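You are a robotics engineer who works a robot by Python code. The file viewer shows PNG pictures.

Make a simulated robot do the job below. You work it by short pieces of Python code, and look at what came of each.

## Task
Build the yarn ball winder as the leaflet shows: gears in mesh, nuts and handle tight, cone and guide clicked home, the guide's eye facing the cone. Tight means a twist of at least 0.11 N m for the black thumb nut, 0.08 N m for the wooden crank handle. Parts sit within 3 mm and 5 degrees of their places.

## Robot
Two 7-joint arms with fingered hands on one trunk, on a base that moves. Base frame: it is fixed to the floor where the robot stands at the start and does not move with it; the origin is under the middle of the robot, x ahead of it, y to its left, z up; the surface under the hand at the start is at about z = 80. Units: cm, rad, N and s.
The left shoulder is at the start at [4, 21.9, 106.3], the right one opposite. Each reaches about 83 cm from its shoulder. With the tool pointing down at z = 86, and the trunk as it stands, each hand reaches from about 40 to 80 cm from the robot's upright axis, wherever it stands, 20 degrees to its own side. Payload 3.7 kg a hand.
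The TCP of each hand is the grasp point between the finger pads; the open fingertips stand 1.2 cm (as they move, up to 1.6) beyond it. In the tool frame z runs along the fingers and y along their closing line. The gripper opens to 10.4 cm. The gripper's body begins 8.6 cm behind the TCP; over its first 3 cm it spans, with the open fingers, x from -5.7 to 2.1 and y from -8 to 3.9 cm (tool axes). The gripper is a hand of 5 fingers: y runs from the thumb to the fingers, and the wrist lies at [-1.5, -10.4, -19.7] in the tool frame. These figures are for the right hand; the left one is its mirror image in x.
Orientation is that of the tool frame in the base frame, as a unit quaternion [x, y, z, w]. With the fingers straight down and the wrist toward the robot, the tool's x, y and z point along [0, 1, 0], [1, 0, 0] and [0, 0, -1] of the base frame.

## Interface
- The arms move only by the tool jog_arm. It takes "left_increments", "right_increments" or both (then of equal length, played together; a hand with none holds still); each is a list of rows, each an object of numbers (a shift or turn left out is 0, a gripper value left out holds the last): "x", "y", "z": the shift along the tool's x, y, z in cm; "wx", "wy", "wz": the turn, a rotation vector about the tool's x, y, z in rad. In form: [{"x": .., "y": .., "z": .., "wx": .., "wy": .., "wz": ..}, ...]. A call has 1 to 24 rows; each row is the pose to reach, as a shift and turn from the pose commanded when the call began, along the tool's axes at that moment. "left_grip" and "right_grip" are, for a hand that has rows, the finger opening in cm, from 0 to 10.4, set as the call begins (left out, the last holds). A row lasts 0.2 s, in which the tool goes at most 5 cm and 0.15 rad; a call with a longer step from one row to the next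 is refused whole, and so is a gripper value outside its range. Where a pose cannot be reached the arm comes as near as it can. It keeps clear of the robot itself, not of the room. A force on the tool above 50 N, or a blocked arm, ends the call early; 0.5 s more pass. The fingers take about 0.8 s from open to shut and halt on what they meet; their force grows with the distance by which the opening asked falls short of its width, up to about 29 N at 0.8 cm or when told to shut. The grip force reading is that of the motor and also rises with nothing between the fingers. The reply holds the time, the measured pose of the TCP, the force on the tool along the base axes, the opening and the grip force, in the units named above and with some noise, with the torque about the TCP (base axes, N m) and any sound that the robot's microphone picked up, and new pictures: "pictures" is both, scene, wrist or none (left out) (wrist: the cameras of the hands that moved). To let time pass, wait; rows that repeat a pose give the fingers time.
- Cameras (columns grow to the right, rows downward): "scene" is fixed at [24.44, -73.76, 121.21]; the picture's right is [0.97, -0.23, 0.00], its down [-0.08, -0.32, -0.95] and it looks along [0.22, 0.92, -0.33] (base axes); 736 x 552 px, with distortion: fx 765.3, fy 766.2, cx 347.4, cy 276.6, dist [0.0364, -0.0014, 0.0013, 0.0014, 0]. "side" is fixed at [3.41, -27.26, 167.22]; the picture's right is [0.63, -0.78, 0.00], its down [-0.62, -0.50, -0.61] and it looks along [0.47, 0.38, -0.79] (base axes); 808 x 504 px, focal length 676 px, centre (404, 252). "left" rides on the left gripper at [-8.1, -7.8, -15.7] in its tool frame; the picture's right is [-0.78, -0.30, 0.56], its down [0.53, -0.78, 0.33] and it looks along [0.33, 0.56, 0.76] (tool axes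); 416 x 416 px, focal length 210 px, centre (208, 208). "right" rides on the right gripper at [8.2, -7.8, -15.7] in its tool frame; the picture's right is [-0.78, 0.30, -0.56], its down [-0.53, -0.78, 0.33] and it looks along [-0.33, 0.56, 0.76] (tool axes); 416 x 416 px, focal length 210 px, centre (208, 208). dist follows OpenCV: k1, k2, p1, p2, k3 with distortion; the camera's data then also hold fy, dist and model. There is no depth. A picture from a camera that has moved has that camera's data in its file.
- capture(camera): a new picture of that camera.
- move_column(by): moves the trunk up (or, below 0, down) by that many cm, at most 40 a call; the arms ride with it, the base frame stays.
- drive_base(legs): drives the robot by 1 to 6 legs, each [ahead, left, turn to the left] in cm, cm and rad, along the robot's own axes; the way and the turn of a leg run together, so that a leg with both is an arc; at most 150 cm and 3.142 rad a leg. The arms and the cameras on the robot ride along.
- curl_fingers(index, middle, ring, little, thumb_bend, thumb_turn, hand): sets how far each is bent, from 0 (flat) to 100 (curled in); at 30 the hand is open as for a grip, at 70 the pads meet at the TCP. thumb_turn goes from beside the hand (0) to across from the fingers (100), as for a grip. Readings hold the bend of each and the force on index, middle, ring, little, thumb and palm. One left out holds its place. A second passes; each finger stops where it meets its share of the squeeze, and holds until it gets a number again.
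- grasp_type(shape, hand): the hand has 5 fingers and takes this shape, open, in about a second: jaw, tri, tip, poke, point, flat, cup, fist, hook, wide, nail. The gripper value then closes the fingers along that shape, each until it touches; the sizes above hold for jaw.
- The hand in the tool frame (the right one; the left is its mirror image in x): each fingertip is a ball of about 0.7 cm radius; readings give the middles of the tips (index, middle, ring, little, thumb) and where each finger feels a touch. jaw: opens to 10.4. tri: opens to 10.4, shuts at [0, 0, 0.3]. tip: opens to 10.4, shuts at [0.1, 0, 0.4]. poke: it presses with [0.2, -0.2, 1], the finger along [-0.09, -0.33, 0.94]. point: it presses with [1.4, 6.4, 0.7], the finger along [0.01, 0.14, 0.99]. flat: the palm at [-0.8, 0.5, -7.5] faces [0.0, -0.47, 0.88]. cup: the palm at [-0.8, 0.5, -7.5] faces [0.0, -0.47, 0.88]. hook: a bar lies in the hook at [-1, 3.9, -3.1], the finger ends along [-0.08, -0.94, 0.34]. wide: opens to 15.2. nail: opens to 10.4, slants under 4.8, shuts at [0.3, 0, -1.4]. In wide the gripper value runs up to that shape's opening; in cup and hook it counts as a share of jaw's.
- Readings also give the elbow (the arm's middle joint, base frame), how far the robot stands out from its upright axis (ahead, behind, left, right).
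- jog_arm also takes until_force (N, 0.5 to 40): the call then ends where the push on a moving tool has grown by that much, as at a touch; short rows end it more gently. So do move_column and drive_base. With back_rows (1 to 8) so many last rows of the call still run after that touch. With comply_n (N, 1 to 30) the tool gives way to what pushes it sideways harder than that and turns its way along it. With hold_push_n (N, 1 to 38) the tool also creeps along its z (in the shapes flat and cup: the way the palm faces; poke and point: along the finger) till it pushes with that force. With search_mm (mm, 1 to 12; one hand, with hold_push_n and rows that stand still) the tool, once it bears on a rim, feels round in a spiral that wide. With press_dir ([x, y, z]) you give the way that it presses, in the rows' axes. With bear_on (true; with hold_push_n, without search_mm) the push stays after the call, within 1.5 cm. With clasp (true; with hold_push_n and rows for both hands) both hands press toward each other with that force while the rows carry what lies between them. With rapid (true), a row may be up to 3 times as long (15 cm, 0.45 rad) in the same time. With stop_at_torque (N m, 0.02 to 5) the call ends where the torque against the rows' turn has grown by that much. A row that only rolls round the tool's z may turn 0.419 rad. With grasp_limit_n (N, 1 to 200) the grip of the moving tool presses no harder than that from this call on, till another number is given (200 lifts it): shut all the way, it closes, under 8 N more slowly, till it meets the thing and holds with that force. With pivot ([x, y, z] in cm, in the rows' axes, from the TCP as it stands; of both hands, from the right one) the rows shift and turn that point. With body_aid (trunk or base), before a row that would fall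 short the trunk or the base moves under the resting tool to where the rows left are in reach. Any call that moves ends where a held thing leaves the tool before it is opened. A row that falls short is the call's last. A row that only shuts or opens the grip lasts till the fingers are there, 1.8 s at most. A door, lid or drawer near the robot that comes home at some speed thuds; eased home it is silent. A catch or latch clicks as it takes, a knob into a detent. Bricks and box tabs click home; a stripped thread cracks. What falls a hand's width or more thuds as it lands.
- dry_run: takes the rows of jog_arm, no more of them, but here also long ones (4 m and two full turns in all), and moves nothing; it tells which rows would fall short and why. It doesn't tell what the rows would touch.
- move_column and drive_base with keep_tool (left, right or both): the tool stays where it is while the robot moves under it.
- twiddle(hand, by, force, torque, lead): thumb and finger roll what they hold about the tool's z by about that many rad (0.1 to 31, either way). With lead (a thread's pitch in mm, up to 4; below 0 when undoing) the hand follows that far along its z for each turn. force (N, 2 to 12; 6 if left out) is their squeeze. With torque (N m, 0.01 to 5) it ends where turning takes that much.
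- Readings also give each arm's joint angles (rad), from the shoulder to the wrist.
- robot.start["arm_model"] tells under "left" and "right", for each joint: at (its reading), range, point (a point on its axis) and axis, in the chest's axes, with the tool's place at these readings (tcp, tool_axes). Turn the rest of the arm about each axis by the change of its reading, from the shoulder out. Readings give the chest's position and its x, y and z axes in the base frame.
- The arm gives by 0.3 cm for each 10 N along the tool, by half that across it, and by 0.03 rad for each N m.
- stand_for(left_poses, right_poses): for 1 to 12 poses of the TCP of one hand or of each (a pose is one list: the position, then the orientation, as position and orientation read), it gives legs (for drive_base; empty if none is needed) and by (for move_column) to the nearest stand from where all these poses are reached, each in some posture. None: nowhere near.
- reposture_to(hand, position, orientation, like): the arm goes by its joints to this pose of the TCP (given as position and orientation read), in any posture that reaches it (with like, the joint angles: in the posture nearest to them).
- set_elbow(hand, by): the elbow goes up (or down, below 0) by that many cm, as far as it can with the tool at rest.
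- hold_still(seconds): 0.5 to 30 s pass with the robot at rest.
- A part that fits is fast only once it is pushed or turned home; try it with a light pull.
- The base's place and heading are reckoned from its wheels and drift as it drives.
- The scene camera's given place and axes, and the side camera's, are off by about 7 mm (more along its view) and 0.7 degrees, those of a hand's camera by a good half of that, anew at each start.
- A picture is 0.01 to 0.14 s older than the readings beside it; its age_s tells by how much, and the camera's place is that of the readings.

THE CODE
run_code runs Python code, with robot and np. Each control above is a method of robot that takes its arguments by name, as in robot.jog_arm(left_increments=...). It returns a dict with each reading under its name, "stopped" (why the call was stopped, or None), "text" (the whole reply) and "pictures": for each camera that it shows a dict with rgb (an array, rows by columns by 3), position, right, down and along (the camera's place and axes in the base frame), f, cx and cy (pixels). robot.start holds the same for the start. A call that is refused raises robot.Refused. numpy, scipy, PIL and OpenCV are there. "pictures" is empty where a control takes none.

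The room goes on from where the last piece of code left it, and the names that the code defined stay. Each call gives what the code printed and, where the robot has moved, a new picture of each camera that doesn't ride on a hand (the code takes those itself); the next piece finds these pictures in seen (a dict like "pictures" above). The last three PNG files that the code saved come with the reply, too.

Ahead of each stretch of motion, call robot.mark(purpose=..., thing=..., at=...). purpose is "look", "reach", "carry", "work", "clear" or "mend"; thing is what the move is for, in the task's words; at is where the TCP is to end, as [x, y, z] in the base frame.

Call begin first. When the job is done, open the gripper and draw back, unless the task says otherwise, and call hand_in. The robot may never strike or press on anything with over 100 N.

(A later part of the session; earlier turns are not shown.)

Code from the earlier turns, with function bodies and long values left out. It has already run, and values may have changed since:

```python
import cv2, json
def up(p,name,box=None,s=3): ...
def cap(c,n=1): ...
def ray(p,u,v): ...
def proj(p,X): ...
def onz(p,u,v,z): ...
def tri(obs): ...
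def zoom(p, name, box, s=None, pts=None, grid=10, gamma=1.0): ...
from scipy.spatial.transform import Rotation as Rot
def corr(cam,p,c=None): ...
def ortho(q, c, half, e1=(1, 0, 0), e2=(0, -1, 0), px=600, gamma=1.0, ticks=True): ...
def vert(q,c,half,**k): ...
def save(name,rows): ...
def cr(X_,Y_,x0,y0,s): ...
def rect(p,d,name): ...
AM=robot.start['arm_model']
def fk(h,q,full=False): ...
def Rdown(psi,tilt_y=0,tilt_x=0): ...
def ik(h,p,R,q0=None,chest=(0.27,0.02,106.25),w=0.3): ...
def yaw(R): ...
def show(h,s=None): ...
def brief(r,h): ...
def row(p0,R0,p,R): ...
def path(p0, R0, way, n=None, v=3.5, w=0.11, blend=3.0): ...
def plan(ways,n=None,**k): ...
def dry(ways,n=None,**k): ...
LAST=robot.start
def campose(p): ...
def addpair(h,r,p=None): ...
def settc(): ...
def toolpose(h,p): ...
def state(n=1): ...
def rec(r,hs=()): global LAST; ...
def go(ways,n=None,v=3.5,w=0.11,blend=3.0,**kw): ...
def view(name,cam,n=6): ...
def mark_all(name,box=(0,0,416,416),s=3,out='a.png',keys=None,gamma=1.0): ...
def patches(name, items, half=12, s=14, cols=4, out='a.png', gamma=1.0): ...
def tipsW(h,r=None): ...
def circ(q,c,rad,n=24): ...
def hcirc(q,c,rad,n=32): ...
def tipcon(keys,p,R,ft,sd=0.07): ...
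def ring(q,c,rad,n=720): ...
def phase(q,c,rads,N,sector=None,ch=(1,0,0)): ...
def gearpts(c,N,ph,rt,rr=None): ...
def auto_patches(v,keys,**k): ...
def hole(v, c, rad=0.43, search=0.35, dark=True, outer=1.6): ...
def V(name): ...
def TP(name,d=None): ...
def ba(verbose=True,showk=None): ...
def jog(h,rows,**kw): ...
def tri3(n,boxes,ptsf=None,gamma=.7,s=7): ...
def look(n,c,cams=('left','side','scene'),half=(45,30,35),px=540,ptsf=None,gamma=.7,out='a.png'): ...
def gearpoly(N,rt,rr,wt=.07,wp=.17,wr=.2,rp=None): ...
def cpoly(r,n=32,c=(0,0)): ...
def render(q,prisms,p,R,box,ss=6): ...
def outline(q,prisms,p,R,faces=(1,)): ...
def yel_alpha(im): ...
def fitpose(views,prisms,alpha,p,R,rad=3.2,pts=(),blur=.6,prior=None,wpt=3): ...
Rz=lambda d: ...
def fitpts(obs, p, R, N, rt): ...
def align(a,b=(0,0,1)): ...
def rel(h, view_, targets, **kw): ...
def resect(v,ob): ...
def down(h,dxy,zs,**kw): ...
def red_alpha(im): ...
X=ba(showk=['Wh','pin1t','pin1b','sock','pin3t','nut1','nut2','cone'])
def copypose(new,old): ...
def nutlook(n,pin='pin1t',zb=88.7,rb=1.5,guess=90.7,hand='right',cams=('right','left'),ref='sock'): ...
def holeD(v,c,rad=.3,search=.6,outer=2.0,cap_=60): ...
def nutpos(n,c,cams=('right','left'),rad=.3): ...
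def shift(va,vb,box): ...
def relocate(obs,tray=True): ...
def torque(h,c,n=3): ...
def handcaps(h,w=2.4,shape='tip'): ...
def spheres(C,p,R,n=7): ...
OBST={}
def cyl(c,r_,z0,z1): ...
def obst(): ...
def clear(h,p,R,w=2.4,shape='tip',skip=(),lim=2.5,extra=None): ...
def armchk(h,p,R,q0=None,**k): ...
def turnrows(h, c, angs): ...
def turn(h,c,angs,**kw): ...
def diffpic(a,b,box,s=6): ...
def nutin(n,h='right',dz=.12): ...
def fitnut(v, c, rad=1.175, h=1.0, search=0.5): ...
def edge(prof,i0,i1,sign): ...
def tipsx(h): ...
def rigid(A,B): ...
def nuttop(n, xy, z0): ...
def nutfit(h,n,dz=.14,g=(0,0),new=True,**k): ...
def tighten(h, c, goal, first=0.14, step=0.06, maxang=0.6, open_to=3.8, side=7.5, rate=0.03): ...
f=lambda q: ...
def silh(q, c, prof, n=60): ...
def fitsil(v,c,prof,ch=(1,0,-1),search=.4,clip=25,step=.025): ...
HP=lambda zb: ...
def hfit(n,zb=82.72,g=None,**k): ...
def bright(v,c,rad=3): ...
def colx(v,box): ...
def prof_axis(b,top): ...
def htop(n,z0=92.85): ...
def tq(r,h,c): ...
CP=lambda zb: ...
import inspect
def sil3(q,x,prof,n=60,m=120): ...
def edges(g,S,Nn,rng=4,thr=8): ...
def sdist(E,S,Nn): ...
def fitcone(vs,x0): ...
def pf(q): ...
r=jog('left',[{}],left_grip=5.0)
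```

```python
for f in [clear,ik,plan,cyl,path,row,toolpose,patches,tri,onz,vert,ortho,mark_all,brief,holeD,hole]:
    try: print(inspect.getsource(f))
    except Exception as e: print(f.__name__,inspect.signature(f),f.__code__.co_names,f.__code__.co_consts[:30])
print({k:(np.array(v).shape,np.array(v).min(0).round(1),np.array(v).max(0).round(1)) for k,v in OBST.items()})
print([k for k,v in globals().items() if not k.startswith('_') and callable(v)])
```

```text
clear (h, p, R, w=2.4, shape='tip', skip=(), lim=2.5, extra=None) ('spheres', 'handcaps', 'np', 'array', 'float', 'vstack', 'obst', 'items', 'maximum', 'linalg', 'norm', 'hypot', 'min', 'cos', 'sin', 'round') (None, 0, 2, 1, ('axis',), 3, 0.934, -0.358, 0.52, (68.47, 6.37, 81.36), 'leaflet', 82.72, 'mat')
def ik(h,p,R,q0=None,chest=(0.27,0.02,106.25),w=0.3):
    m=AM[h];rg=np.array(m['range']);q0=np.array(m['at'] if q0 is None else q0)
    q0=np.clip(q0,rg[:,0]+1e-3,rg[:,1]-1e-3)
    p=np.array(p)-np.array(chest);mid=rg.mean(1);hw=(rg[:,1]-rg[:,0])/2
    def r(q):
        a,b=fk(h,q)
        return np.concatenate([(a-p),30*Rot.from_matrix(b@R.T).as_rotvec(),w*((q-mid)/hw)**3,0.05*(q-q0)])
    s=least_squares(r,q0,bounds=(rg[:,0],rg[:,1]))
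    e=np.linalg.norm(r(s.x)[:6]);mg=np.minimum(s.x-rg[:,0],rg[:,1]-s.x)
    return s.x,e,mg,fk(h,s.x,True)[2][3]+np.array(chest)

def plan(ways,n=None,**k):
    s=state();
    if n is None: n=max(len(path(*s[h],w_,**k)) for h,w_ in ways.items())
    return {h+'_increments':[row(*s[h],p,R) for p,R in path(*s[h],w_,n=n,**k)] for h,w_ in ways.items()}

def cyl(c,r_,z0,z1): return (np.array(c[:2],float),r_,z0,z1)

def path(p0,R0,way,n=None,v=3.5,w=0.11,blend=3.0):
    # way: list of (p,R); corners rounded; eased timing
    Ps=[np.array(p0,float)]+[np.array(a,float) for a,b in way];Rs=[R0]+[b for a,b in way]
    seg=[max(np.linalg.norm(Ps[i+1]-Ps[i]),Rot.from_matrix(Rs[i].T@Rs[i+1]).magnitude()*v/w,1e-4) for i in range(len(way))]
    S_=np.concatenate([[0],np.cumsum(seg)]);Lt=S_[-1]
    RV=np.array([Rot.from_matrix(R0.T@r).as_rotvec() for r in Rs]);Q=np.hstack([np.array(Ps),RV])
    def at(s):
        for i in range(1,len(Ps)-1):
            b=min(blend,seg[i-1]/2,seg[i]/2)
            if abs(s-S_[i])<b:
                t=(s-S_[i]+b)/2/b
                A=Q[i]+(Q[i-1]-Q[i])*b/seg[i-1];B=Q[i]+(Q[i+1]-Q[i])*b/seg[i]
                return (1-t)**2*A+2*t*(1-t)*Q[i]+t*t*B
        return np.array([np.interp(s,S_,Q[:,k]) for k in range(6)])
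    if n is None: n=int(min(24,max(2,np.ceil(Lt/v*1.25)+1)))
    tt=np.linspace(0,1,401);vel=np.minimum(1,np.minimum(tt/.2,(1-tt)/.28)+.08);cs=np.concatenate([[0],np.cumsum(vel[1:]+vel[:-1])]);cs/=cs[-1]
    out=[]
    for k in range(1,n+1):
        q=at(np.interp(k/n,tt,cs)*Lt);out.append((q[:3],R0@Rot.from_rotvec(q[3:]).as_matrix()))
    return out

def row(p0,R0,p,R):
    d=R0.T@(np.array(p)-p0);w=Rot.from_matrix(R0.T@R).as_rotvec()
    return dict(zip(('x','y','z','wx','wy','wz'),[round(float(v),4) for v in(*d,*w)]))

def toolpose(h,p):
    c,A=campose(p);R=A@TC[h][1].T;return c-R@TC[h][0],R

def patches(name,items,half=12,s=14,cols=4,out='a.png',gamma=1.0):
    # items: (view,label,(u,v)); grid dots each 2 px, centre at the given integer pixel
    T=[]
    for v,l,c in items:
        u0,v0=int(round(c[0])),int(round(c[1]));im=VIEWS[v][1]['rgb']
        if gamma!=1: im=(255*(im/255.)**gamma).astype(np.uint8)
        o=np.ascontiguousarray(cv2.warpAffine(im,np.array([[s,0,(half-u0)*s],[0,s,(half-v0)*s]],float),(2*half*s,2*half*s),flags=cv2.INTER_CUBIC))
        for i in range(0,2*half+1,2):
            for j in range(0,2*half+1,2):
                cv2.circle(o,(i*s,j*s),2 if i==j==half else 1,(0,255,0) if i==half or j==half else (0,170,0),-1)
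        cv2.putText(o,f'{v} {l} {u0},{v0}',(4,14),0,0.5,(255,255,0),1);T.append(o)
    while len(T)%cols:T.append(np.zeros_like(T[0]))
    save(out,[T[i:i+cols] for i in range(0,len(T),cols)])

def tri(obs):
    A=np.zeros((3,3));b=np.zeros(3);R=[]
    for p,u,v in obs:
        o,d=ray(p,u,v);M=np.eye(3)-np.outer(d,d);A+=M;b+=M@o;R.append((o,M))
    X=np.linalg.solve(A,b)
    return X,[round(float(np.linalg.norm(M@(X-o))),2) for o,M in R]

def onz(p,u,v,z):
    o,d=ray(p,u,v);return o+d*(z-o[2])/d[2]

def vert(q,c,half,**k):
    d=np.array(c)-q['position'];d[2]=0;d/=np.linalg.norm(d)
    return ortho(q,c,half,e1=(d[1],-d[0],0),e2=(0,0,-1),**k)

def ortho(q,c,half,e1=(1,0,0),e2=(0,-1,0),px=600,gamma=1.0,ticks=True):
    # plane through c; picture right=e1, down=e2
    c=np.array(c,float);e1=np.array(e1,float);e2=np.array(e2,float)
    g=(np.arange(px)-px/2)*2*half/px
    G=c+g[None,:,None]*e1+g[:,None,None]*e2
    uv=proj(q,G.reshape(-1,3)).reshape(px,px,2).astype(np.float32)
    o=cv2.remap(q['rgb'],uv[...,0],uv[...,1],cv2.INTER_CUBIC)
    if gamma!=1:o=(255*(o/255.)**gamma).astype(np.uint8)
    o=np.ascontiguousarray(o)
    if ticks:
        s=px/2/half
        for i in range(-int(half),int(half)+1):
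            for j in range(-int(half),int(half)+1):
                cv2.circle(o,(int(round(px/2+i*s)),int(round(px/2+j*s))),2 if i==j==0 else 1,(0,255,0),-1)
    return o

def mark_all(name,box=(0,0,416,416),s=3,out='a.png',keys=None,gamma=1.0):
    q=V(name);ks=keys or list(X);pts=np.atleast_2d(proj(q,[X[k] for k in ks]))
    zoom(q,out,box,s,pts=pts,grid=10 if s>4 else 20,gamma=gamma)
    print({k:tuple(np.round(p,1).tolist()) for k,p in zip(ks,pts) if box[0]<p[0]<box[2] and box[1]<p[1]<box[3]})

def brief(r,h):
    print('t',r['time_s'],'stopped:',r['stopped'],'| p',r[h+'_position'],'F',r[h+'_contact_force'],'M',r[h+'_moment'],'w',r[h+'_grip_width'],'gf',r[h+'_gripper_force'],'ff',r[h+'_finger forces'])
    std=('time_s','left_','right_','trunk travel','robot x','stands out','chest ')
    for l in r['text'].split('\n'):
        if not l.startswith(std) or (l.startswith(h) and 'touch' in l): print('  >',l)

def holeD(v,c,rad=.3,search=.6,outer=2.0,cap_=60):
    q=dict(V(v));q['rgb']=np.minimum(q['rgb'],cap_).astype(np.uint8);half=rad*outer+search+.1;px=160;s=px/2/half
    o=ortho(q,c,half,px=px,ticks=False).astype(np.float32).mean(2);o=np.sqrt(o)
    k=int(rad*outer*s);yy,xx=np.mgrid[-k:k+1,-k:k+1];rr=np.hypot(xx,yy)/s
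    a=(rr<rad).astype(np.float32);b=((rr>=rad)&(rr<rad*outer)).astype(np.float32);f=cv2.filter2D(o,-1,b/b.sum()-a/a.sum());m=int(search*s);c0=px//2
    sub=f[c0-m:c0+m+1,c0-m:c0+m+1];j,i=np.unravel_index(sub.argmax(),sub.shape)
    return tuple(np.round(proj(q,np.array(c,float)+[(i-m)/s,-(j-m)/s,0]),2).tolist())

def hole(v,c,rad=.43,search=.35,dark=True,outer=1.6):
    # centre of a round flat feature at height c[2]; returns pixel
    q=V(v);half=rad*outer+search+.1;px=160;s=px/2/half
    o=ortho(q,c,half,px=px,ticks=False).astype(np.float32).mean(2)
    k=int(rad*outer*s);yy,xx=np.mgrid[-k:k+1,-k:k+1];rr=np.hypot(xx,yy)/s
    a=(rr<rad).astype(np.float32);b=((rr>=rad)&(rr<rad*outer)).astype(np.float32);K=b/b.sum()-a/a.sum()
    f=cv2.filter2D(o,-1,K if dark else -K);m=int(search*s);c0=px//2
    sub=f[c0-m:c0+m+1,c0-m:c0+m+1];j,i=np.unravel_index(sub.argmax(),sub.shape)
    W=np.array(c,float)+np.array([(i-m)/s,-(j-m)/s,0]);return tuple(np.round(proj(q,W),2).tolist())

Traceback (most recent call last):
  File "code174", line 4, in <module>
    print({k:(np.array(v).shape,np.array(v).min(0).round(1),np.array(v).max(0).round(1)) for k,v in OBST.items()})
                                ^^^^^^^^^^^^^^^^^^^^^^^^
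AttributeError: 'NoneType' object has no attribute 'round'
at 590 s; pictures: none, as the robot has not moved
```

```python
print(OBST)
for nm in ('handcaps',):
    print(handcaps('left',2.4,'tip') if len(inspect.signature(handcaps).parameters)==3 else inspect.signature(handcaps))
view('side127','side',16);view('scene127','scene',16)
T=[]
for cam,c,hf in (('scene',[48.48,-14,89.2],70),('side',[48.48,-14,89.2],38),('side',[41.4,12.7,86.3],24)):
    q=V(cam+'127');u=proj(q,c).round().astype(int);s_=560//(2*hf)
    o=zoom(q,None,(u[0]-hf,u[1]-hf,u[0]+hf,u[1]+hf),s_,gamma=.6);t=np.zeros((560,560,3),np.uint8);t[:o.shape[0],:o.shape[1]]=o;T.append(t)
save('a.png',[T])
import os;print(sorted(os.listdir('.')))
```

```text
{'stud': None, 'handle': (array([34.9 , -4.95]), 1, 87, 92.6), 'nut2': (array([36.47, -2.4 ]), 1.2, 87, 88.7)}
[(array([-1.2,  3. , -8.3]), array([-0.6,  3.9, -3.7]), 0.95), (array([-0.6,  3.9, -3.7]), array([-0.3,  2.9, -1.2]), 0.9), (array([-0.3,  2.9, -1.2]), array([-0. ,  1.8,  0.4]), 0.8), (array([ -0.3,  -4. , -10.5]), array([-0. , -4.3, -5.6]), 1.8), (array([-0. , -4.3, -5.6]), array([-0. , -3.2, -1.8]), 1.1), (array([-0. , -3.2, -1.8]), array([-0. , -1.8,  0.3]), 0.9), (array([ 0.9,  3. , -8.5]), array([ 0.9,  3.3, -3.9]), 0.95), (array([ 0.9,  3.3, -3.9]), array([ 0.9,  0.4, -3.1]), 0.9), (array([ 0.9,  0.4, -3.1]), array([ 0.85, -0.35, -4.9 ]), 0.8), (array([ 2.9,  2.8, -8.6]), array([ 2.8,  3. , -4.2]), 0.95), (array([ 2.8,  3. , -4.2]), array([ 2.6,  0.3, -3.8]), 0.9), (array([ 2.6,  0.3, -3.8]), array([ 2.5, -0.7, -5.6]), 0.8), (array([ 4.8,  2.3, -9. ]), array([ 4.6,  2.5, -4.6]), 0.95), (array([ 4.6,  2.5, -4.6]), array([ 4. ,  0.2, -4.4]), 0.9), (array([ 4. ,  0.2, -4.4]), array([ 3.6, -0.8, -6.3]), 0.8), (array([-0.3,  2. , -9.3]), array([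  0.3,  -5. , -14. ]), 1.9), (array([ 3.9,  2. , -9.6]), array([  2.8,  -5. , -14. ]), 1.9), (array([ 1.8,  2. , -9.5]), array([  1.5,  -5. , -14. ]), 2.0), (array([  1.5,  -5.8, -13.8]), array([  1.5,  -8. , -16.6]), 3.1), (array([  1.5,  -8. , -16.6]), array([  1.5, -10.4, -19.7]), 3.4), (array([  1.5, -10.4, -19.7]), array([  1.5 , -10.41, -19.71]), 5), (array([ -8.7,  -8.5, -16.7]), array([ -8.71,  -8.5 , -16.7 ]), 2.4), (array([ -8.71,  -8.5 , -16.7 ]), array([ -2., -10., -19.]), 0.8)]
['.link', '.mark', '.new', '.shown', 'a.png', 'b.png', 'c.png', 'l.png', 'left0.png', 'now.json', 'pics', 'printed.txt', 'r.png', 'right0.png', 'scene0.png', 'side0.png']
at 590 s; pictures: a.png
```

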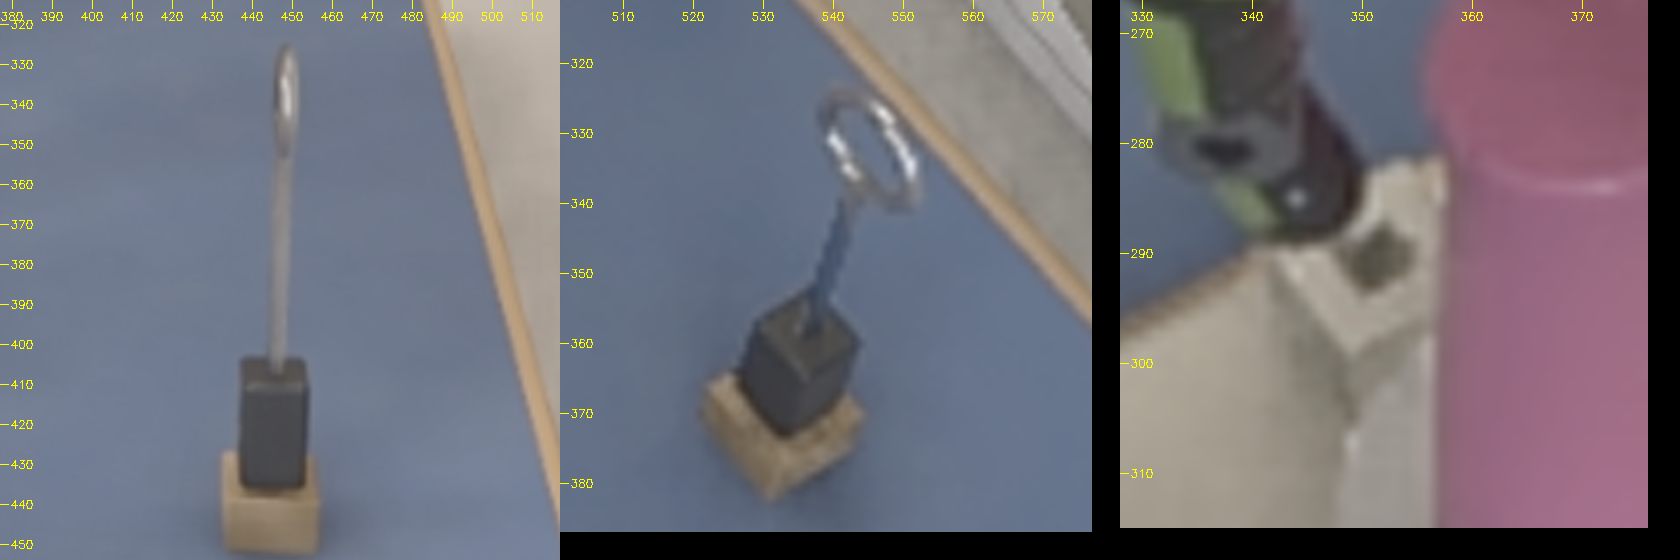

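```python
X['cone']=np.array([39.55,7.1,97.6]);OBST['cone']=cyl(X['cone'],2.1,88.1,93);OBST['conet']=cyl(X['cone'],1.8,93,97.6)
GB=X['gblk'];SK=np.array([41.4,12.72,86.34])
for th in (18,22,26,30,34):
    print('tilt',th)
    print('  pick ',armchk('left',np.array([GB[0],GB[1],86.0]),Rdown(-108.3,-th),w=4.0,skip=('gblk',),lim=6))
    print('  place',armchk('left',np.array([SK[0],SK[1],88.3]),Rdown(-18.3,-th),w=2.6,skip=('gblk','wire','ring1','ring2','ring3'),lim=6))
print(np.array(AM['left']['range']).round(2).tolist())
for th in (22,30):
    print(ik('left',[GB[0],GB[1],86.0],Rdown(-108.3,-th),LAST['left_joint angles'],chest=LAST['chest position'])[0],ik('left',[SK[0],SK[1],88.3],Rdown(-18.3,-th),LAST['left_joint angles'],chest=LAST['chest position'])[0])
print(LAST['trunk travel left (down, up)'],LAST['right_elbow'])
```

```text
tilt 18
  pick  ('err 0.58 mg 0.00 j1', array([ 32.,   8., 105.]), {'wire': 0.7, 'ring1': 1.5, 'ring2': 0.6, 'ring3': 0.5, 'conet': 1.8, 'mat': 2.1})
  place ('err 0.00 mg 0.26 j3', array([ 20.,  49., 102.]), {'disc': 1.7, 'boss': 3.6, 'sock': 0.8, 'cone': 3.1, 'n1': 4.0, 'conet': 4.9, 'mat': 4.4})
tilt 22
  pick  ('err 1.60 mg 0.00 j1', array([ 32.,   8., 104.]), {'wire': 0.9, 'ring1': 2.0, 'ring2': 1.2, 'ring3': 1.1, 'conet': 1.6, 'mat': 2.1})
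  place ('err 0.00 mg 0.28 j3', array([ 20.,  49., 102.]), {'disc': 1.7, 'boss': 3.6, 'sock': 0.8, 'cone': 3.1, 'n1': 4.0, 'conet': 5.0, 'mat': 4.4})
tilt 26
  pick  ('err 2.61 mg 0.00 j1', array([ 32.,   8., 104.]), {'cone': 5.8, 'wire': 1.0, 'ring1': 2.5, 'ring2': 1.7, 'ring3': 1.6, 'conet': 1.3, 'mat': 2.1})
  place ('err 0.00 mg 0.30 j3', array([ 19.,  50., 101.]), {'disc': 1.7, 'boss': 3.6, 'sock': 0.8, 'cone': 3.1, 'n1': 4.0, 'conet': 5.2, 'mat': 4.4})
tilt 30
  pick  ('err 3.59 mg 0.00 j1', array([ 32.,   8., 104.]), {'cone': 5.5, 'wire': 1.2, 'ring1': 2.9, 'ring2': 2.2, 'ring3': 2.2, 'conet': 1.0, 'mat': 2.1})
  place ('err 0.00 mg 0.32 j3', array([ 18.,  50., 101.]), {'disc': 1.6, 'boss': 3.5, 'sock': 0.8, 'cone': 3.1, 'n1': 3.9, 'conet': 5.3, 'mat': 4.4})
tilt 34
  pick  ('err 4.55 mg 0.00 j1', array([ 32.,   8., 104.]), {'cone': 5.1, 'wire': 1.3, 'ring1': 3.2, 'ring2': 2.6, 'ring3': 2.7, 'conet': 0.6, 'leaflet': 4.7, 'mat': 2.1})
  place ('err 0.00 mg 0.34 j3', array([ 17.,  50., 100.]), {'disc': 1.6, 'boss': 3.5, 'sock': 0.8, 'cone': 3.1, 'n1': 3.9, 'conet': 5.4, 'mat': 4.4})
[[-1.15, 2.97], [-0.4, 2.57], [-2.57, 2.57], [0.03, 2.51], [-2.86, 2.86], [-2.01, 2.01], [-3.0, 3.0]]
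[ 1.52 -0.4  -1.24  0.15  1.94 -1.7  -1.16] [ 1.29  1.1  -1.23  2.23  1.28 -1.03  0.97]
[ 1.5  -0.4  -1.13  0.14  1.86 -1.77 -1.09] [ 1.18  1.15 -1.15  2.19  1.39 -0.91  0.89]
[-29.0, 18.1] [15.71, -50.5, 113.4]
at 590 s; pictures: none, as the robot has not moved
```

```python
print(LAST['stands out'],LAST['robot x, y, heading'])
rg=np.array(AM['left']['range']);rng=np.random.default_rng(0)
def best(h,p,R,chest,n=8):
    out=[]
    for i in range(n):
        q0=LAST[h+'_joint angles'] if i==0 else rng.uniform(*np.array(AM[h]['range']).T)
        q,e,mg,el=ik(h,p,R,q0,chest=chest);out.append((round(e,2),round(mg.min(),2),int(mg.argmin()),q.round(2),el.round(0),i))
    return out[0],sorted(out,key=lambda o:(o[0],-o[1]))[0]
for psi in (71.7,):
  for th in (22,30,45):
    for cz in (105,115):
        print(psi,th,cz,*best('left',[GB[0],GB[1],86.0],Rdown(psi,-th),(0.1,0,cz)),sep='\n    ')
def armchk2(h,p,R,base=(0,0,0),cz=105.2,q0=None,**k):
    B=Rz(base[2]);o=np.array([base[0],base[1],0])
    q,e,mg,el=ik(h,B.T@(np.array(p)-o),B.T@R,LAST[h+'_joint angles'] if q0 is None else q0,chest=(0.1,0,cz));el=B@el+o;wr=np.array(p)+R@[-1.5 if h=='right' else 1.5,-10.4,-19.7]
    ex=np.array([[*(el+(wr-el)*t),5.5-t] for t in np.linspace(0,1,12)])
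    return 'err %.2f mg %.2f j%d'%(e,mg.min(),mg.argmin()),q.round(2),el.round(0),clear(h,p,R,extra=ex,**k)
for base in ((0,0,-12),(0,0,-18),(0,0,-25),(0,-8,0),(0,-12,0),(5,-5,0)):
  for cz in (105,110):
    print(base,cz)
    print('  pick ',armchk2('left',np.array([GB[0],GB[1],86.0]),Rdown(-108.3,-24),base,cz,w=4.0,skip=('gblk','wire','ring1','ring2','ring3'),lim=8))
    print('  place',armchk2('left',np.array([SK[0],SK[1],88.3]),Rdown(-18.3,-24),base,cz,w=2.6,skip=('gblk','wire','ring1','ring2','ring3'),lim=1))
```

```text
[47.0, 40.3, 50.3, 57.4] [0.05, 0.13, -0.006]
71.7
    22
    105
    (np.float64(0.02), np.float64(0.0), 1, array([ 1.65, -0.4 , -1.72,  1.09,  1.15, -1.91,  2.8 ]), array([ 32.,   8., 107.]), 0)
    (np.float64(0.02), np.float64(0.0), 1, array([ 1.65, -0.4 , -1.72,  1.09,  1.15, -1.91,  2.8 ]), array([ 32.,   8., 107.]), 0)
71.7
    22
    115
    (np.float64(0.12), np.float64(0.0), 1, array([ 1.24, -0.4 , -1.58,  1.02,  0.63, -1.94,  2.71]), array([ 31.,   8., 106.]), 0)
    (np.float64(0.12), np.float64(0.0), 1, array([ 1.24, -0.4 , -1.58,  1.02,  0.63, -1.94,  2.71]), array([ 31.,   8., 106.]), 0)
71.7
    30
    105
    (np.float64(0.01), np.float64(0.03), 1, array([ 1.65, -0.37, -1.76,  1.22,  1.08, -1.9 ,  2.95]), array([ 33.,   9., 107.]), 0)
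    (np.float64(0.01), np.float64(0.03), 1, array([ 1.65, -0.37, -1.76,  1.22,  1.08, -1.9 ,  2.95]), array([ 33.,   9., 107.]), 0)
71.7
    30
    115
    (np.float64(0.01), np.float64(0.0), 5, array([ 1.04, -0.38, -1.41,  1.12,  0.21, -2.01,  2.65]), array([ 29.,   8., 101.]), 0)
    (np.float64(0.01), np.float64(0.0), 5, array([ 1.04, -0.38, -1.41,  1.12,  0.21, -2.01,  2.65]), array([ 29.,   8., 101.]), 0)
71.7
    45
    105
    (np.float64(1.94), np.float64(0.0), 1, array([ 0.75, -0.4 , -1.07,  1.44, -0.56, -2.01,  2.29]), array([24.,  8., 85.]), 0)
    (np.float64(1.28), np.float64(0.0), 5, array([ 1.43, -0.32, -1.64,  1.35,  0.6 , -2.01,  3.  ]), array([ 33.,  10., 101.]), 6)
71.7
    45
    115
    (np.float64(0.01), np.float64(0.0), 1, array([ 0.63, -0.4 , -1.13,  1.25, -0.59, -1.88,  2.46]), array([21.,  8., 93.]), 0)
    (np.float64(0.01), np.float64(0.0), 1, array([ 0.63, -0.4 , -1.13,  1.25, -0.59, -1.88,  2.46]), array([21.,  8., 93.]), 0)
(0, 0, -12) 105
  pick  ('err 0.01 mg 0.37 j5', array([ 1.44,  0.02, -1.25,  0.64,  1.99, -1.64, -0.89]), array([ 39.,  13., 102.]), {'boss': 7.9, 'cone': 3.6, 'n1': 6.7, 'conet': -0.7, 'leaflet': 7.0, 'mat': 2.1})
  place ('err 0.01 mg 0.13 j3', array([ 1.19,  1.47, -1.15,  2.38,  1.32, -0.91,  1.02]), array([ 20.,  50., 104.]), {'sock': 0.8})
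(0, 0, -12) 110
  pick  ('err 0.01 mg 0.40 j1', array([ 1.36, -0.01, -1.24,  0.59,  1.93, -1.6 , -0.96]), array([ 38.,  12., 104.]), {'cone': 5.7, 'conet': 1.2, 'leaflet': 7.0, 'mat': 2.1})
  place ('err 0.01 mg 0.14 j3', array([ 1.01,  1.46, -1.17,  2.37,  1.14, -0.8 ,  1.06]), array([ 20.,  50., 108.]), {'sock': 0.8})
(0, 0, -18) 105
  pick  ('err 0.00 mg 0.43 j5', array([ 1.4 ,  0.23, -1.24,  0.89,  2.01, -1.58, -0.77]), array([ 42.,  15., 101.]), {'disc': 7.8, 'boss': 7.9, 'cone': 3.9, 'n1': 6.9, 'conet': 0.8, 'leaflet': 7.0, 'mat': 2.1})
  place ('err 0.01 mg 0.06 j3', array([ 1.18,  1.67, -1.17,  2.45,  1.34, -0.83,  1.03]), array([ 19.,  50., 106.]), {'sock': 0.8})
(0, 0, -18) 110
  pick  ('err 0.00 mg 0.47 j5', array([ 1.32,  0.21, -1.24,  0.85,  1.95, -1.54, -0.84]), array([ 41.,  15., 103.]), {'cone': 5.5, 'conet': 1.7, 'leaflet': 7.0, 'mat': 2.1})
  place ('err 0.01 mg 0.08 j3', array([ 1.  ,  1.65, -1.22,  2.44,  1.11, -0.69,  1.11]), array([ 20.,  50., 111.]), {'sock': 0.8})
(0, 0, -25) 105
  pick  ('err 0.00 mg 0.48 j5', array([ 1.36,  0.45, -1.22,  1.1 ,  2.02, -1.53, -0.68]), array([ 44.,  17., 100.]), {'cone': 5.0, 'n1': 7.8, 'conet': 2.7, 'leaflet': 7.0, 'mat': 2.1})
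  place ('err 0.08 mg 0.00 j3', array([ 1.27,  1.91, -1.3 ,  2.51,  1.38, -0.76,  0.99]), array([ 18.,  49., 108.]), {'sock': 0.8})
(0, 0, -25) 110
  pick  ('err 0.00 mg 0.52 j5', array([ 1.27,  0.44, -1.21,  1.07,  1.96, -1.49, -0.74]), array([ 44.,  17., 102.]), {'cone': 6.2, 'conet': 3.2, 'leaflet': 7.0, 'mat': 2.1})
  place ('err 0.01 mg 0.01 j3', array([ 1.05,  1.88, -1.35,  2.5 ,  1.08, -0.58,  1.14]), array([ 20.,  49., 114.]), {'sock': 0.8})
(0, -8, 0) 105
  pick  ('err 0.03 mg 0.23 j5', array([ 1.48, -0.16, -1.27,  0.42,  1.99, -1.77, -1.09]), array([ 35.,   7., 103.]), {'cone': 4.5, 'n1': 7.5, 'conet': -0.1, 'leaflet': 7.0, 'mat': 2.1})
  place ('err 0.00 mg 0.36 j3', array([ 1.18,  1.34, -1.12,  2.16,  1.56, -0.93,  0.62]), array([ 13.,  44., 102.]), {'sock': 0.8})
(0, -8, 0) 110
  pick  ('err 0.04 mg 0.20 j1', array([ 1.4 , -0.2 , -1.24,  0.34,  1.9 , -1.74, -1.18]), array([ 34.,   6., 105.]), {'cone': 6.9, 'conet': 2.4, 'leaflet': 7.0, 'mat': 2.1})
  place ('err 0.00 mg 0.37 j3', array([ 1.04,  1.33, -1.13,  2.14,  1.45, -0.82,  0.6 ]), array([ 12.,  44., 106.]), {'sock': 0.8})
(0, -12, 0) 105
  pick  ('err 0.01 mg 0.25 j5', array([ 1.47,  0.  , -1.33,  0.63,  2.06, -1.75, -1.05]), array([ 36.,   8., 102.]), {'cone': 4.0, 'n1': 7.0, 'conet': -0.6, 'leaflet': 7.0, 'mat': 2.1})
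  place ('err 0.00 mg 0.42 j3', array([ 1.14,  1.43, -1.09,  2.09,  1.69, -0.91,  0.43]), array([ 10.,  41., 103.]), {'sock': 0.8})
(0, -12, 0) 110
  pick  ('err 0.01 mg 0.29 j5', array([ 1.38, -0.02, -1.32,  0.58,  2.  , -1.72, -1.12]), array([ 35.,   7., 105.]), {'cone': 6.1, 'conet': 1.5, 'leaflet': 7.0, 'mat': 2.1})
  place ('err 0.00 mg 0.43 j3', array([ 1.01,  1.42, -1.11,  2.08,  1.61, -0.78,  0.4 ]), array([ 10.,  41., 107.]), {'sock': 0.8})
(5, -5, 0) 105
  pick  ('err 0.01 mg 0.37 j1', array([ 1.43, -0.03, -1.33,  0.87,  2.06, -1.6 , -0.83]), array([ 40.,  14., 101.]), {'disc': 8.0, 'boss': 7.9, 'cone': 3.7, 'n1': 6.8, 'conet': -0.0, 'leaflet': 7.0, 'mat': 2.1})
  place ('err 0.01 mg 0.14 j3', array([ 1.2 ,  1.39, -1.14,  2.37,  1.44, -0.92,  0.83]), array([ 16.,  48., 103.]), {'sock': 0.8})
(5, -5, 0) 110
  pick  ('err 0.01 mg 0.36 j1', array([ 1.34, -0.04, -1.34,  0.83,  2.  , -1.57, -0.9 ]), array([ 40.,  14., 103.]), {'cone': 5.5, 'conet': 1.3, 'leaflet': 7.0, 'mat': 2.1})
  place ('err 0.01 mg 0.16 j3', array([ 1.02,  1.38, -1.16,  2.36,  1.27, -0.8 ,  0.83]), array([ 16.,  48., 107.]), {'sock': 0.8})
at 590 s; pictures: none, as the robot has not moved
```

```python
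print(robot.start.get('stands out'))
qv=lambda R:Rot.from_matrix(R).as_quat().round(4).tolist()
print(robot.stand_for(left_poses=[[GB[0],GB[1],86.0]+qv(Rdown(-108.3,-22)),[SK[0],SK[1],88.3]+qv(Rdown(-18.3,-22))])['text'][:400])
for base in ((0,0,-15),(0,0,-18),(0,0,-21)):
  for cz in (111,115,119):
    print(base,cz)
    print('  pick ',armchk2('left',np.array([GB[0],GB[1],86.1]),Rdown(-108.3,-22),base,cz,w=4.0,skip=('gblk','wire','ring1','ring2','ring3'),lim=8))
    print('  place',armchk2('left',np.array([SK[0],SK[1],88.3]),Rdown(-18.3,-22),base,cz,w=2.6,skip=('gblk','wire','ring1','ring2','ring3'),lim=1)[:3],armchk2('left',np.array([SK[0],SK[1],91.3]),Rdown(-18.3,-22),base,cz)[0])
view('right127','right');view('left127','left')
save('a.png',[[zoom(V('right127'),None,(0,0,416,416),2,grid=50),zoom(V('left127'),None,(0,0,416,416),2,grid=50)]])
```

```text
[55.4, 39.8, 51.5, 48.6]
legs: [[7.5, -22.5, 0.0]]
by: 0.0
(0, 0, -15) 111
  pick  ('err 0.00 mg 0.48 j5', array([ 1.32,  0.13, -1.24,  0.79,  1.92, -1.53, -0.89]), array([ 40.,  14., 104.]), {'cone': 6.0, 'conet': 1.8, 'leaflet': 7.3, 'mat': 2.2})
  place ('err 0.01 mg 0.10 j3', array([ 0.97,  1.53, -1.19,  2.41,  1.05, -0.77,  1.12]), array([ 20.,  50., 110.])) err 0.01 mg 0.09 j3
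(0, 0, -15) 115
  pick  ('err 0.00 mg 0.50 j5', array([ 1.25,  0.1 , -1.23,  0.72,  1.88, -1.5 , -0.97]), array([ 39.,  14., 106.]), {'cone': 7.4, 'conet': 3.0, 'leaflet': 7.3, 'mat': 2.2})
  place ('err 0.01 mg 0.14 j3', array([ 0.83,  1.5 , -1.19,  2.37,  0.88, -0.69,  1.19]), array([ 21.,  50., 113.])) err 0.01 mg 0.11 j3
(0, 0, -15) 119
  pick  ('err 0.01 mg 0.46 j1', array([ 1.2 ,  0.06, -1.21,  0.61,  1.82, -1.48, -1.06]), array([ 38.,  12., 108.]), {'conet': 4.6, 'leaflet': 7.3, 'mat': 2.2})
  place ('err 0.00 mg 0.20 j3', array([ 0.68,  1.45, -1.18,  2.31,  0.71, -0.63,  1.25]), array([ 22.,  49., 115.])) err 0.01 mg 0.16 j3
(0, 0, -18) 111
  pick  ('err 0.00 mg 0.50 j5', array([ 1.3 ,  0.23, -1.23,  0.9 ,  1.93, -1.5 , -0.84]), array([ 41.,  15., 103.]), {'cone': 6.0, 'conet': 2.2, 'leaflet': 7.3, 'mat': 2.2})
  place ('err 0.01 mg 0.07 j3', array([ 0.97,  1.63, -1.22,  2.44,  1.03, -0.72,  1.15]), array([ 21.,  50., 112.])) err 0.01 mg 0.06 j3
(0, 0, -18) 115
  pick  ('err 0.00 mg 0.53 j5', array([ 1.23,  0.21, -1.22,  0.84,  1.88, -1.48, -0.91]), array([ 40.,  15., 105.]), {'cone': 7.3, 'conet': 3.2, 'leaflet': 7.3, 'mat': 2.2})
  place ('err 0.01 mg 0.11 j3', array([ 0.83,  1.59, -1.23,  2.4 ,  0.83, -0.64,  1.25]), array([ 22.,  49., 115.])) err 0.01 mg 0.08 j3
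(0, 0, -18) 119
  pick  ('err 0.00 mg 0.55 j5', array([ 1.17,  0.17, -1.2 ,  0.75,  1.83, -1.46, -0.99]), array([ 40.,  14., 108.]), {'conet': 4.4, 'leaflet': 7.3, 'mat': 2.2})
  place ('err 0.00 mg 0.17 j3', array([ 0.67,  1.53, -1.22,  2.34,  0.63, -0.58,  1.35]), array([ 23.,  49., 117.])) err 0.01 mg 0.12 j3
(0, 0, -21) 111
  pick  ('err 0.00 mg 0.53 j5', array([ 1.28,  0.33, -1.22,  1.  ,  1.93, -1.48, -0.8 ]), array([ 42.,  16., 103.]), {'cone': 6.2, 'conet': 2.8, 'leaflet': 7.3, 'mat': 2.2})
  place ('err 0.01 mg 0.04 j3', array([ 0.98,  1.73, -1.27,  2.47,  1.01, -0.67,  1.18]), array([ 21.,  49., 113.])) err 0.01 mg 0.02 j3
(0, 0, -21) 115
  pick  ('err 0.00 mg 0.55 j5', array([ 1.21,  0.3 , -1.21,  0.94,  1.88, -1.45, -0.86]), array([ 41.,  16., 105.]), {'cone': 7.4, 'conet': 3.5, 'leaflet': 7.3, 'mat': 2.2})
  place ('err 0.01 mg 0.08 j3', array([ 0.84,  1.68, -1.3 ,  2.43,  0.77, -0.59,  1.32]), array([ 22.,  49., 116.])) err 0.01 mg 0.05 j3
(0, 0, -21) 119
  pick  ('err 0.00 mg 0.57 j5', array([ 1.15,  0.27, -1.19,  0.86,  1.84, -1.43, -0.94]), array([ 41.,  15., 107.]), {'conet': 4.5, 'leaflet': 7.3, 'mat': 2.2})
  place ('err 0.01 mg 0.14 j3', array([ 0.69,  1.61, -1.29,  2.37,  0.54, -0.53,  1.46]), array([ 24.,  48., 119.])) err 0.01 mg 0.10 j3
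at 590 s; pictures: scene, side, a.png
```

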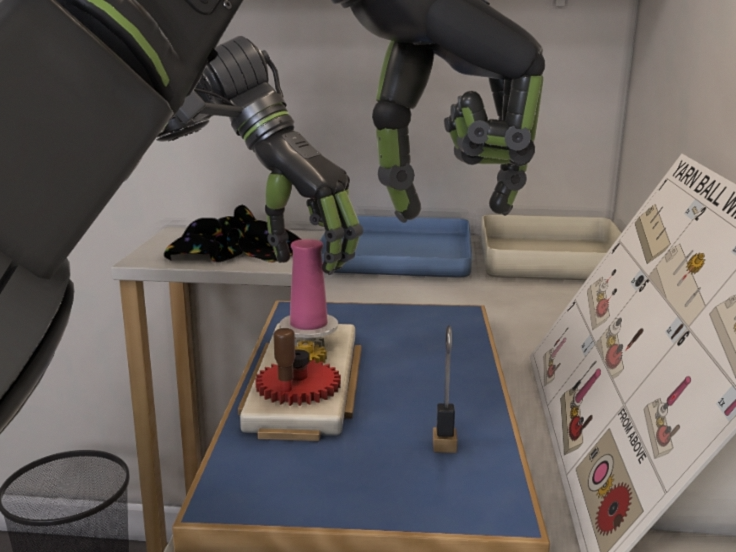

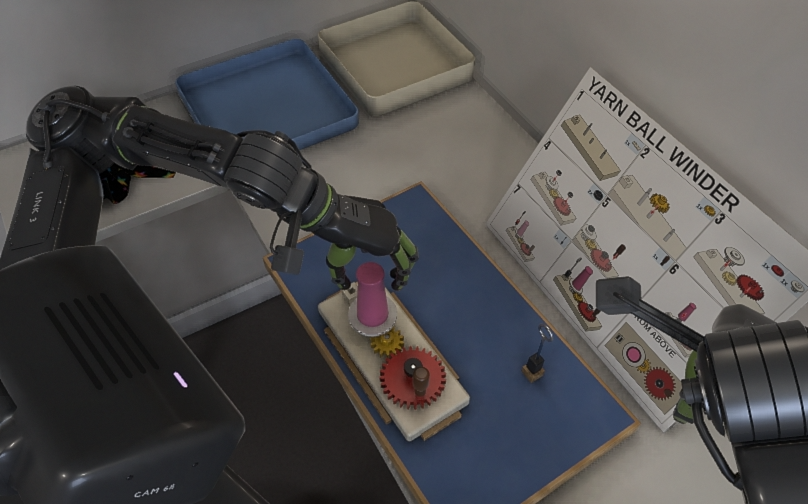

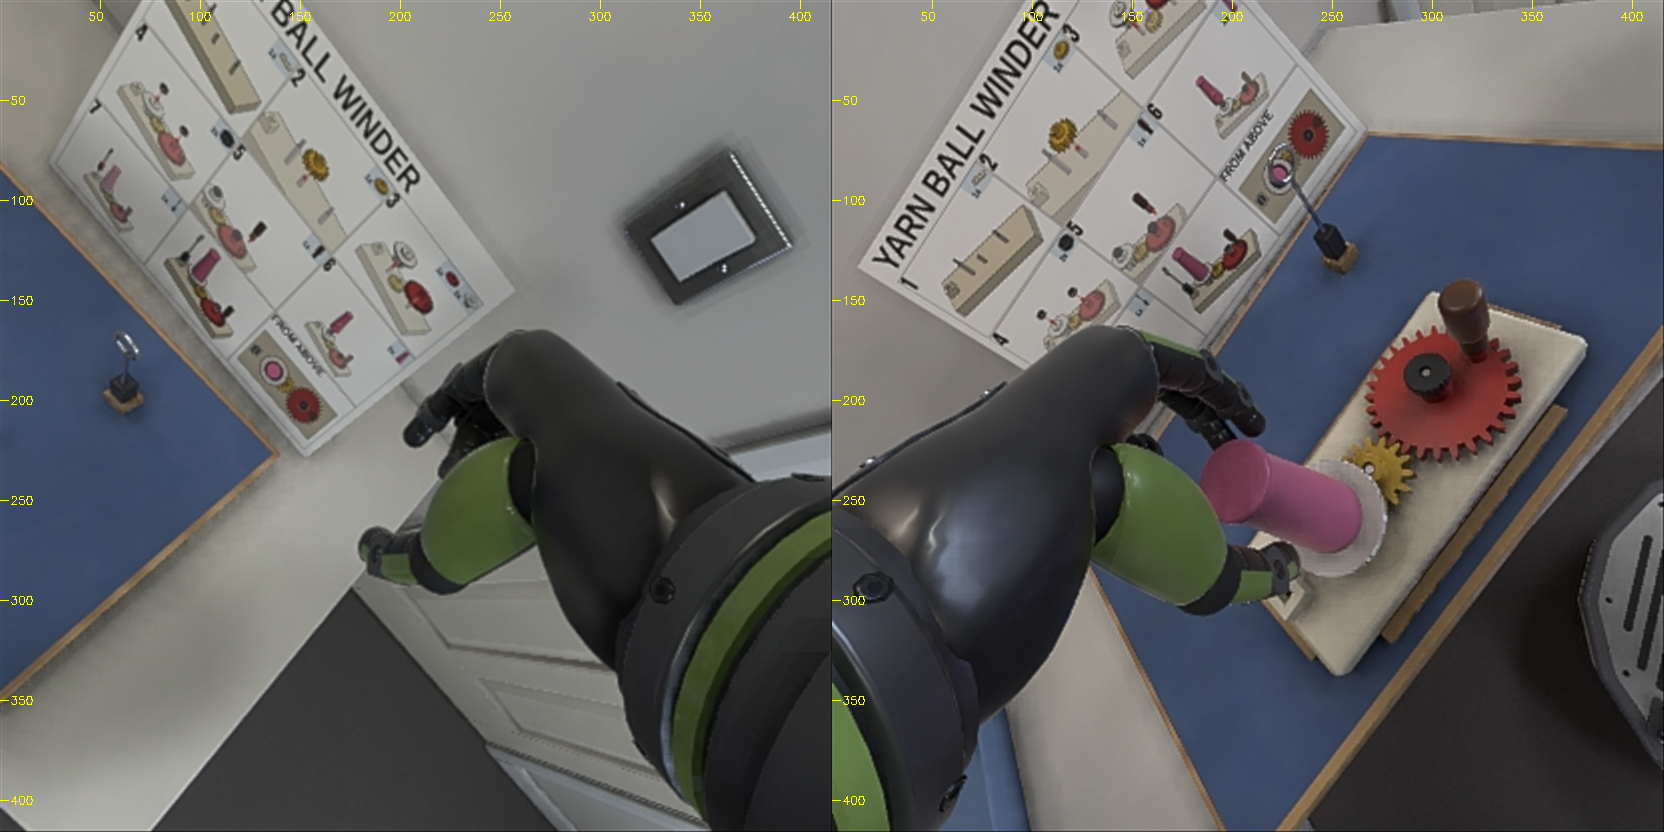

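```python
robot.mark(purpose='clear',thing='pink cone',at=[39.8,7.2,107.9])
r=rec(robot.move_column(by=12),['left'])
if not r['stopped']:
    robot.mark(purpose='reach',thing='guide',at=[40.4,-2.6,107.9])
    r=rec(robot.drive_base(legs=[[0,0,-0.25]]),['left'])
    print(r['robot x, y, heading'],r['chest position'],r['chest axes'],r['right_position'])
for c in('left','side','scene'): view(c+'128',c)
s=show('left')
mark_all('left128',s=2)
```

```text
t 592.4 stopped: None | p [39.77, 7.12, 107.95] F [-0.3, 0.7, 0.3] M [-0.01, 0.0, 0.0] w 5.02 gf 0.0 ff [0.0, 0.0, 0.0, 0.1, 0.0, 0.0]
t 593.8 stopped: None | p [40.22, -2.61, 107.95] F [0.8, -0.2, 0.5] M [0.05, -0.01, -0.01] w 5.02 gf 0.1 ff [0.0, 0.1, 0.1, 0.0, 0.0, 0.0]
[0.27, -0.07, -0.244] [0.24, -0.03, 116.95] [[0.9703, -0.2421, -0.0018], [0.2421, 0.9703, 0.0003], [0.0016, -0.0007, 1.0]] [33.23, -40.11, 122.96]
left p [ 40.45  -2.55 107.85] yaw -57.9 z-axis [-0. -0. -1.] F [ 0.8 -0.2  0.5] M [ 0.05 -0.01 -0.01] w 5.02 ff [0.  0.1 0.1 0.  0.  0. ] q [ 1.73  0.81 -1.35  2.19  1.46 -1.26  0.68] chest [  0.24  -0.03 116.95]
{'Li1': (197.6, 309.7), 'Lm1': (192.3, 317.1), 'cone': (252.4, 349.7), 'leafTL': (41.3, 253.2), 'mFR': (157.8, 359.3), 'mNL': (401.3, 176.9), 'mNR': (247.5, 157.7), 'nut1': (200.7, 247.5), 'nut2': (226.8, 210.4), 'pin1b': (284.1, 336.0), 'pin1t': (275.0, 340.4), 'pin2t': (289.9, 314.2), 'pin3b': (307.9, 276.0), 'pin3t': (303.7, 274.1), 'red': (176.0, 362.0), 'sock': (267.4, 374.5), 'stud': (313.8, 256.4), 'white': (292.3, 186.5), 'yellow': (216.9, 320.5), 'Ri': (262.8, 195.4), 'Rm': (260.4, 187.3), 'Wh': (240.2, 350.4), 'n1': (273.5, 339.6), 'handle': (229.6, 238.7), 'gblk': (242.5, 206.8), 'eye': (226.5, 193.2), 'studb': (313.6, 257.3), 'n2': (302.2, 273.1)}
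at 594 s; pictures: scene, side, a.png
```

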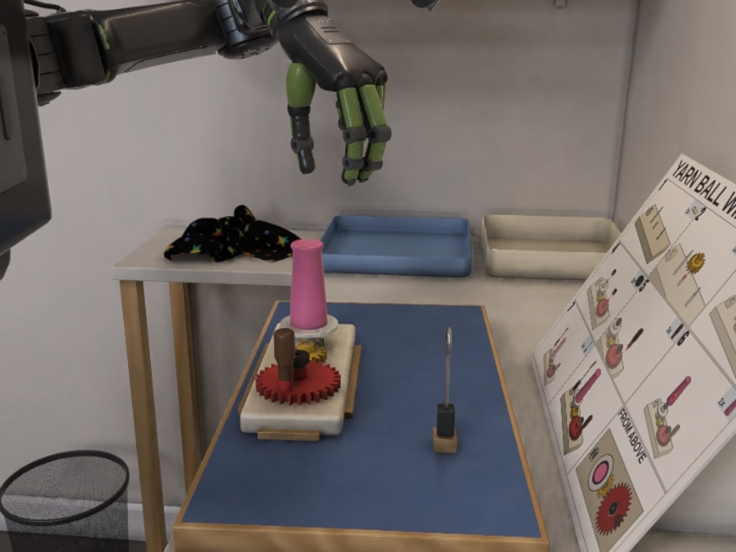

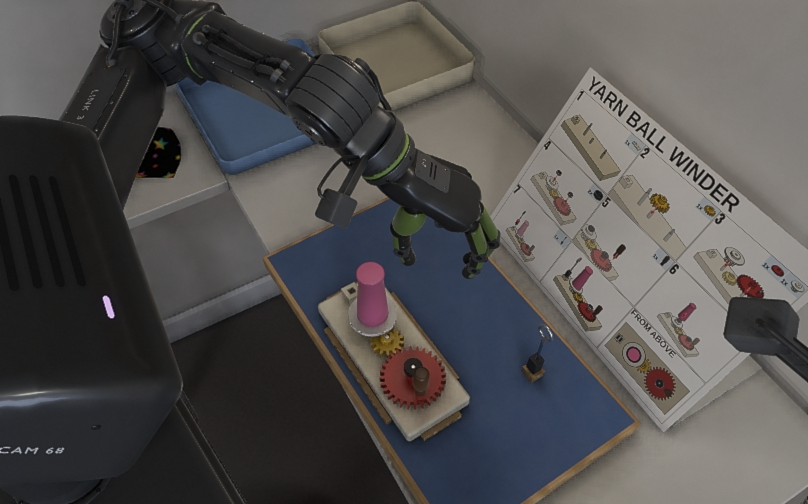

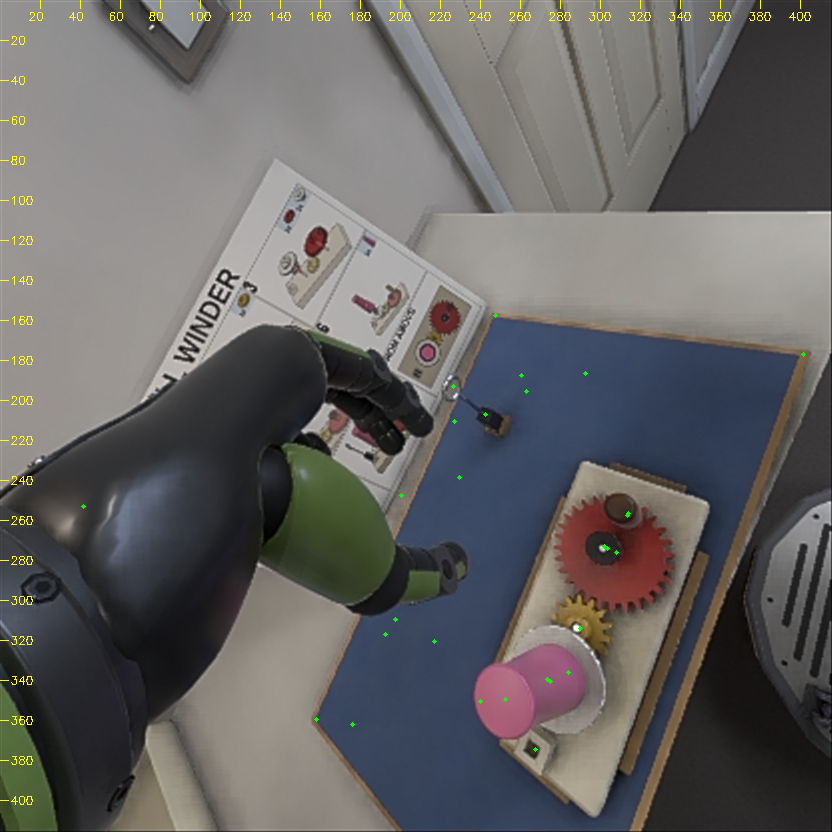

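```python
def boxpts(c,da,db,z0,z1,psi,Rm=None):
    A=Rz(psi) if Rm is None else Rm
    return np.array([np.array([c[0],c[1],c[2] if len(c)>2 else 0])+A@[i*da/2,j*db/2,z] for z in(z0,z1) for i,j in((-1,-1),(1,-1),(1,1),(-1,1))])
BE=[(0,1),(1,2),(2,3),(3,0),(4,5),(5,6),(6,7),(7,4),(0,4),(1,5),(2,6),(3,7)]
def overlay(v,c,hf,shapes,px=540,gamma=.6):
    q=V(v);u=proj(q,c).round().astype(int);s=px//(2*hf);x0,y0=u[0]-hf,u[1]-hf
    o=zoom(q,None,(x0,y0,x0+2*hf,y0+2*hf),s,gamma=gamma)
    for P,E in shapes:
        U=(np.atleast_2d(proj(q,P))-[x0,y0])*s
        if E is None:
            for a in U: cv2.circle(o,tuple(a.round().astype(int).tolist()),2,(255,0,0),-1)
        else:
            for i,j in E: cv2.line(o,tuple(U[i].round().astype(int).tolist()),tuple(U[j].round().astype(int).tolist()),(0,255,0),1,cv2.LINE_AA)
    t=np.zeros((px,px,3),np.uint8);t[:o.shape[0],:o.shape[1]]=o;return t
view('side128','side',16);view('scene128','scene',16);view('left128','left',16)
def ringpts(c,Rm,h=6.8,rr=1.1): return np.array([np.array(c)+Rm@[0,rr*np.cos(t),h+rr*np.sin(t)] for t in np.arange(0,6.28,.52)])
gs=[(boxpts(GB,1.6,2.0,-2.8,0,-18.3),BE),(ringpts(GB,Rz(-18.3)),None)]
ss=[(boxpts(SK,2.4,2.4,-1.3,0,-18.3),BE),(boxpts(SK,.9,.9,0,0,-18.3),BE[:4])]
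save('a.png',[[overlay('scene128',GB-[0,0,1.5],27,gs),overlay('side128',GB-[0,0,1.5],18,gs),overlay('left128',GB-[0,0,1.5],15,gs)],[overlay('side128',SK,15,ss),overlay('left128',SK,15,ss),overlay('left123',SK,18,ss)]])
```

```text
at 594 s; pictures: a.png
```

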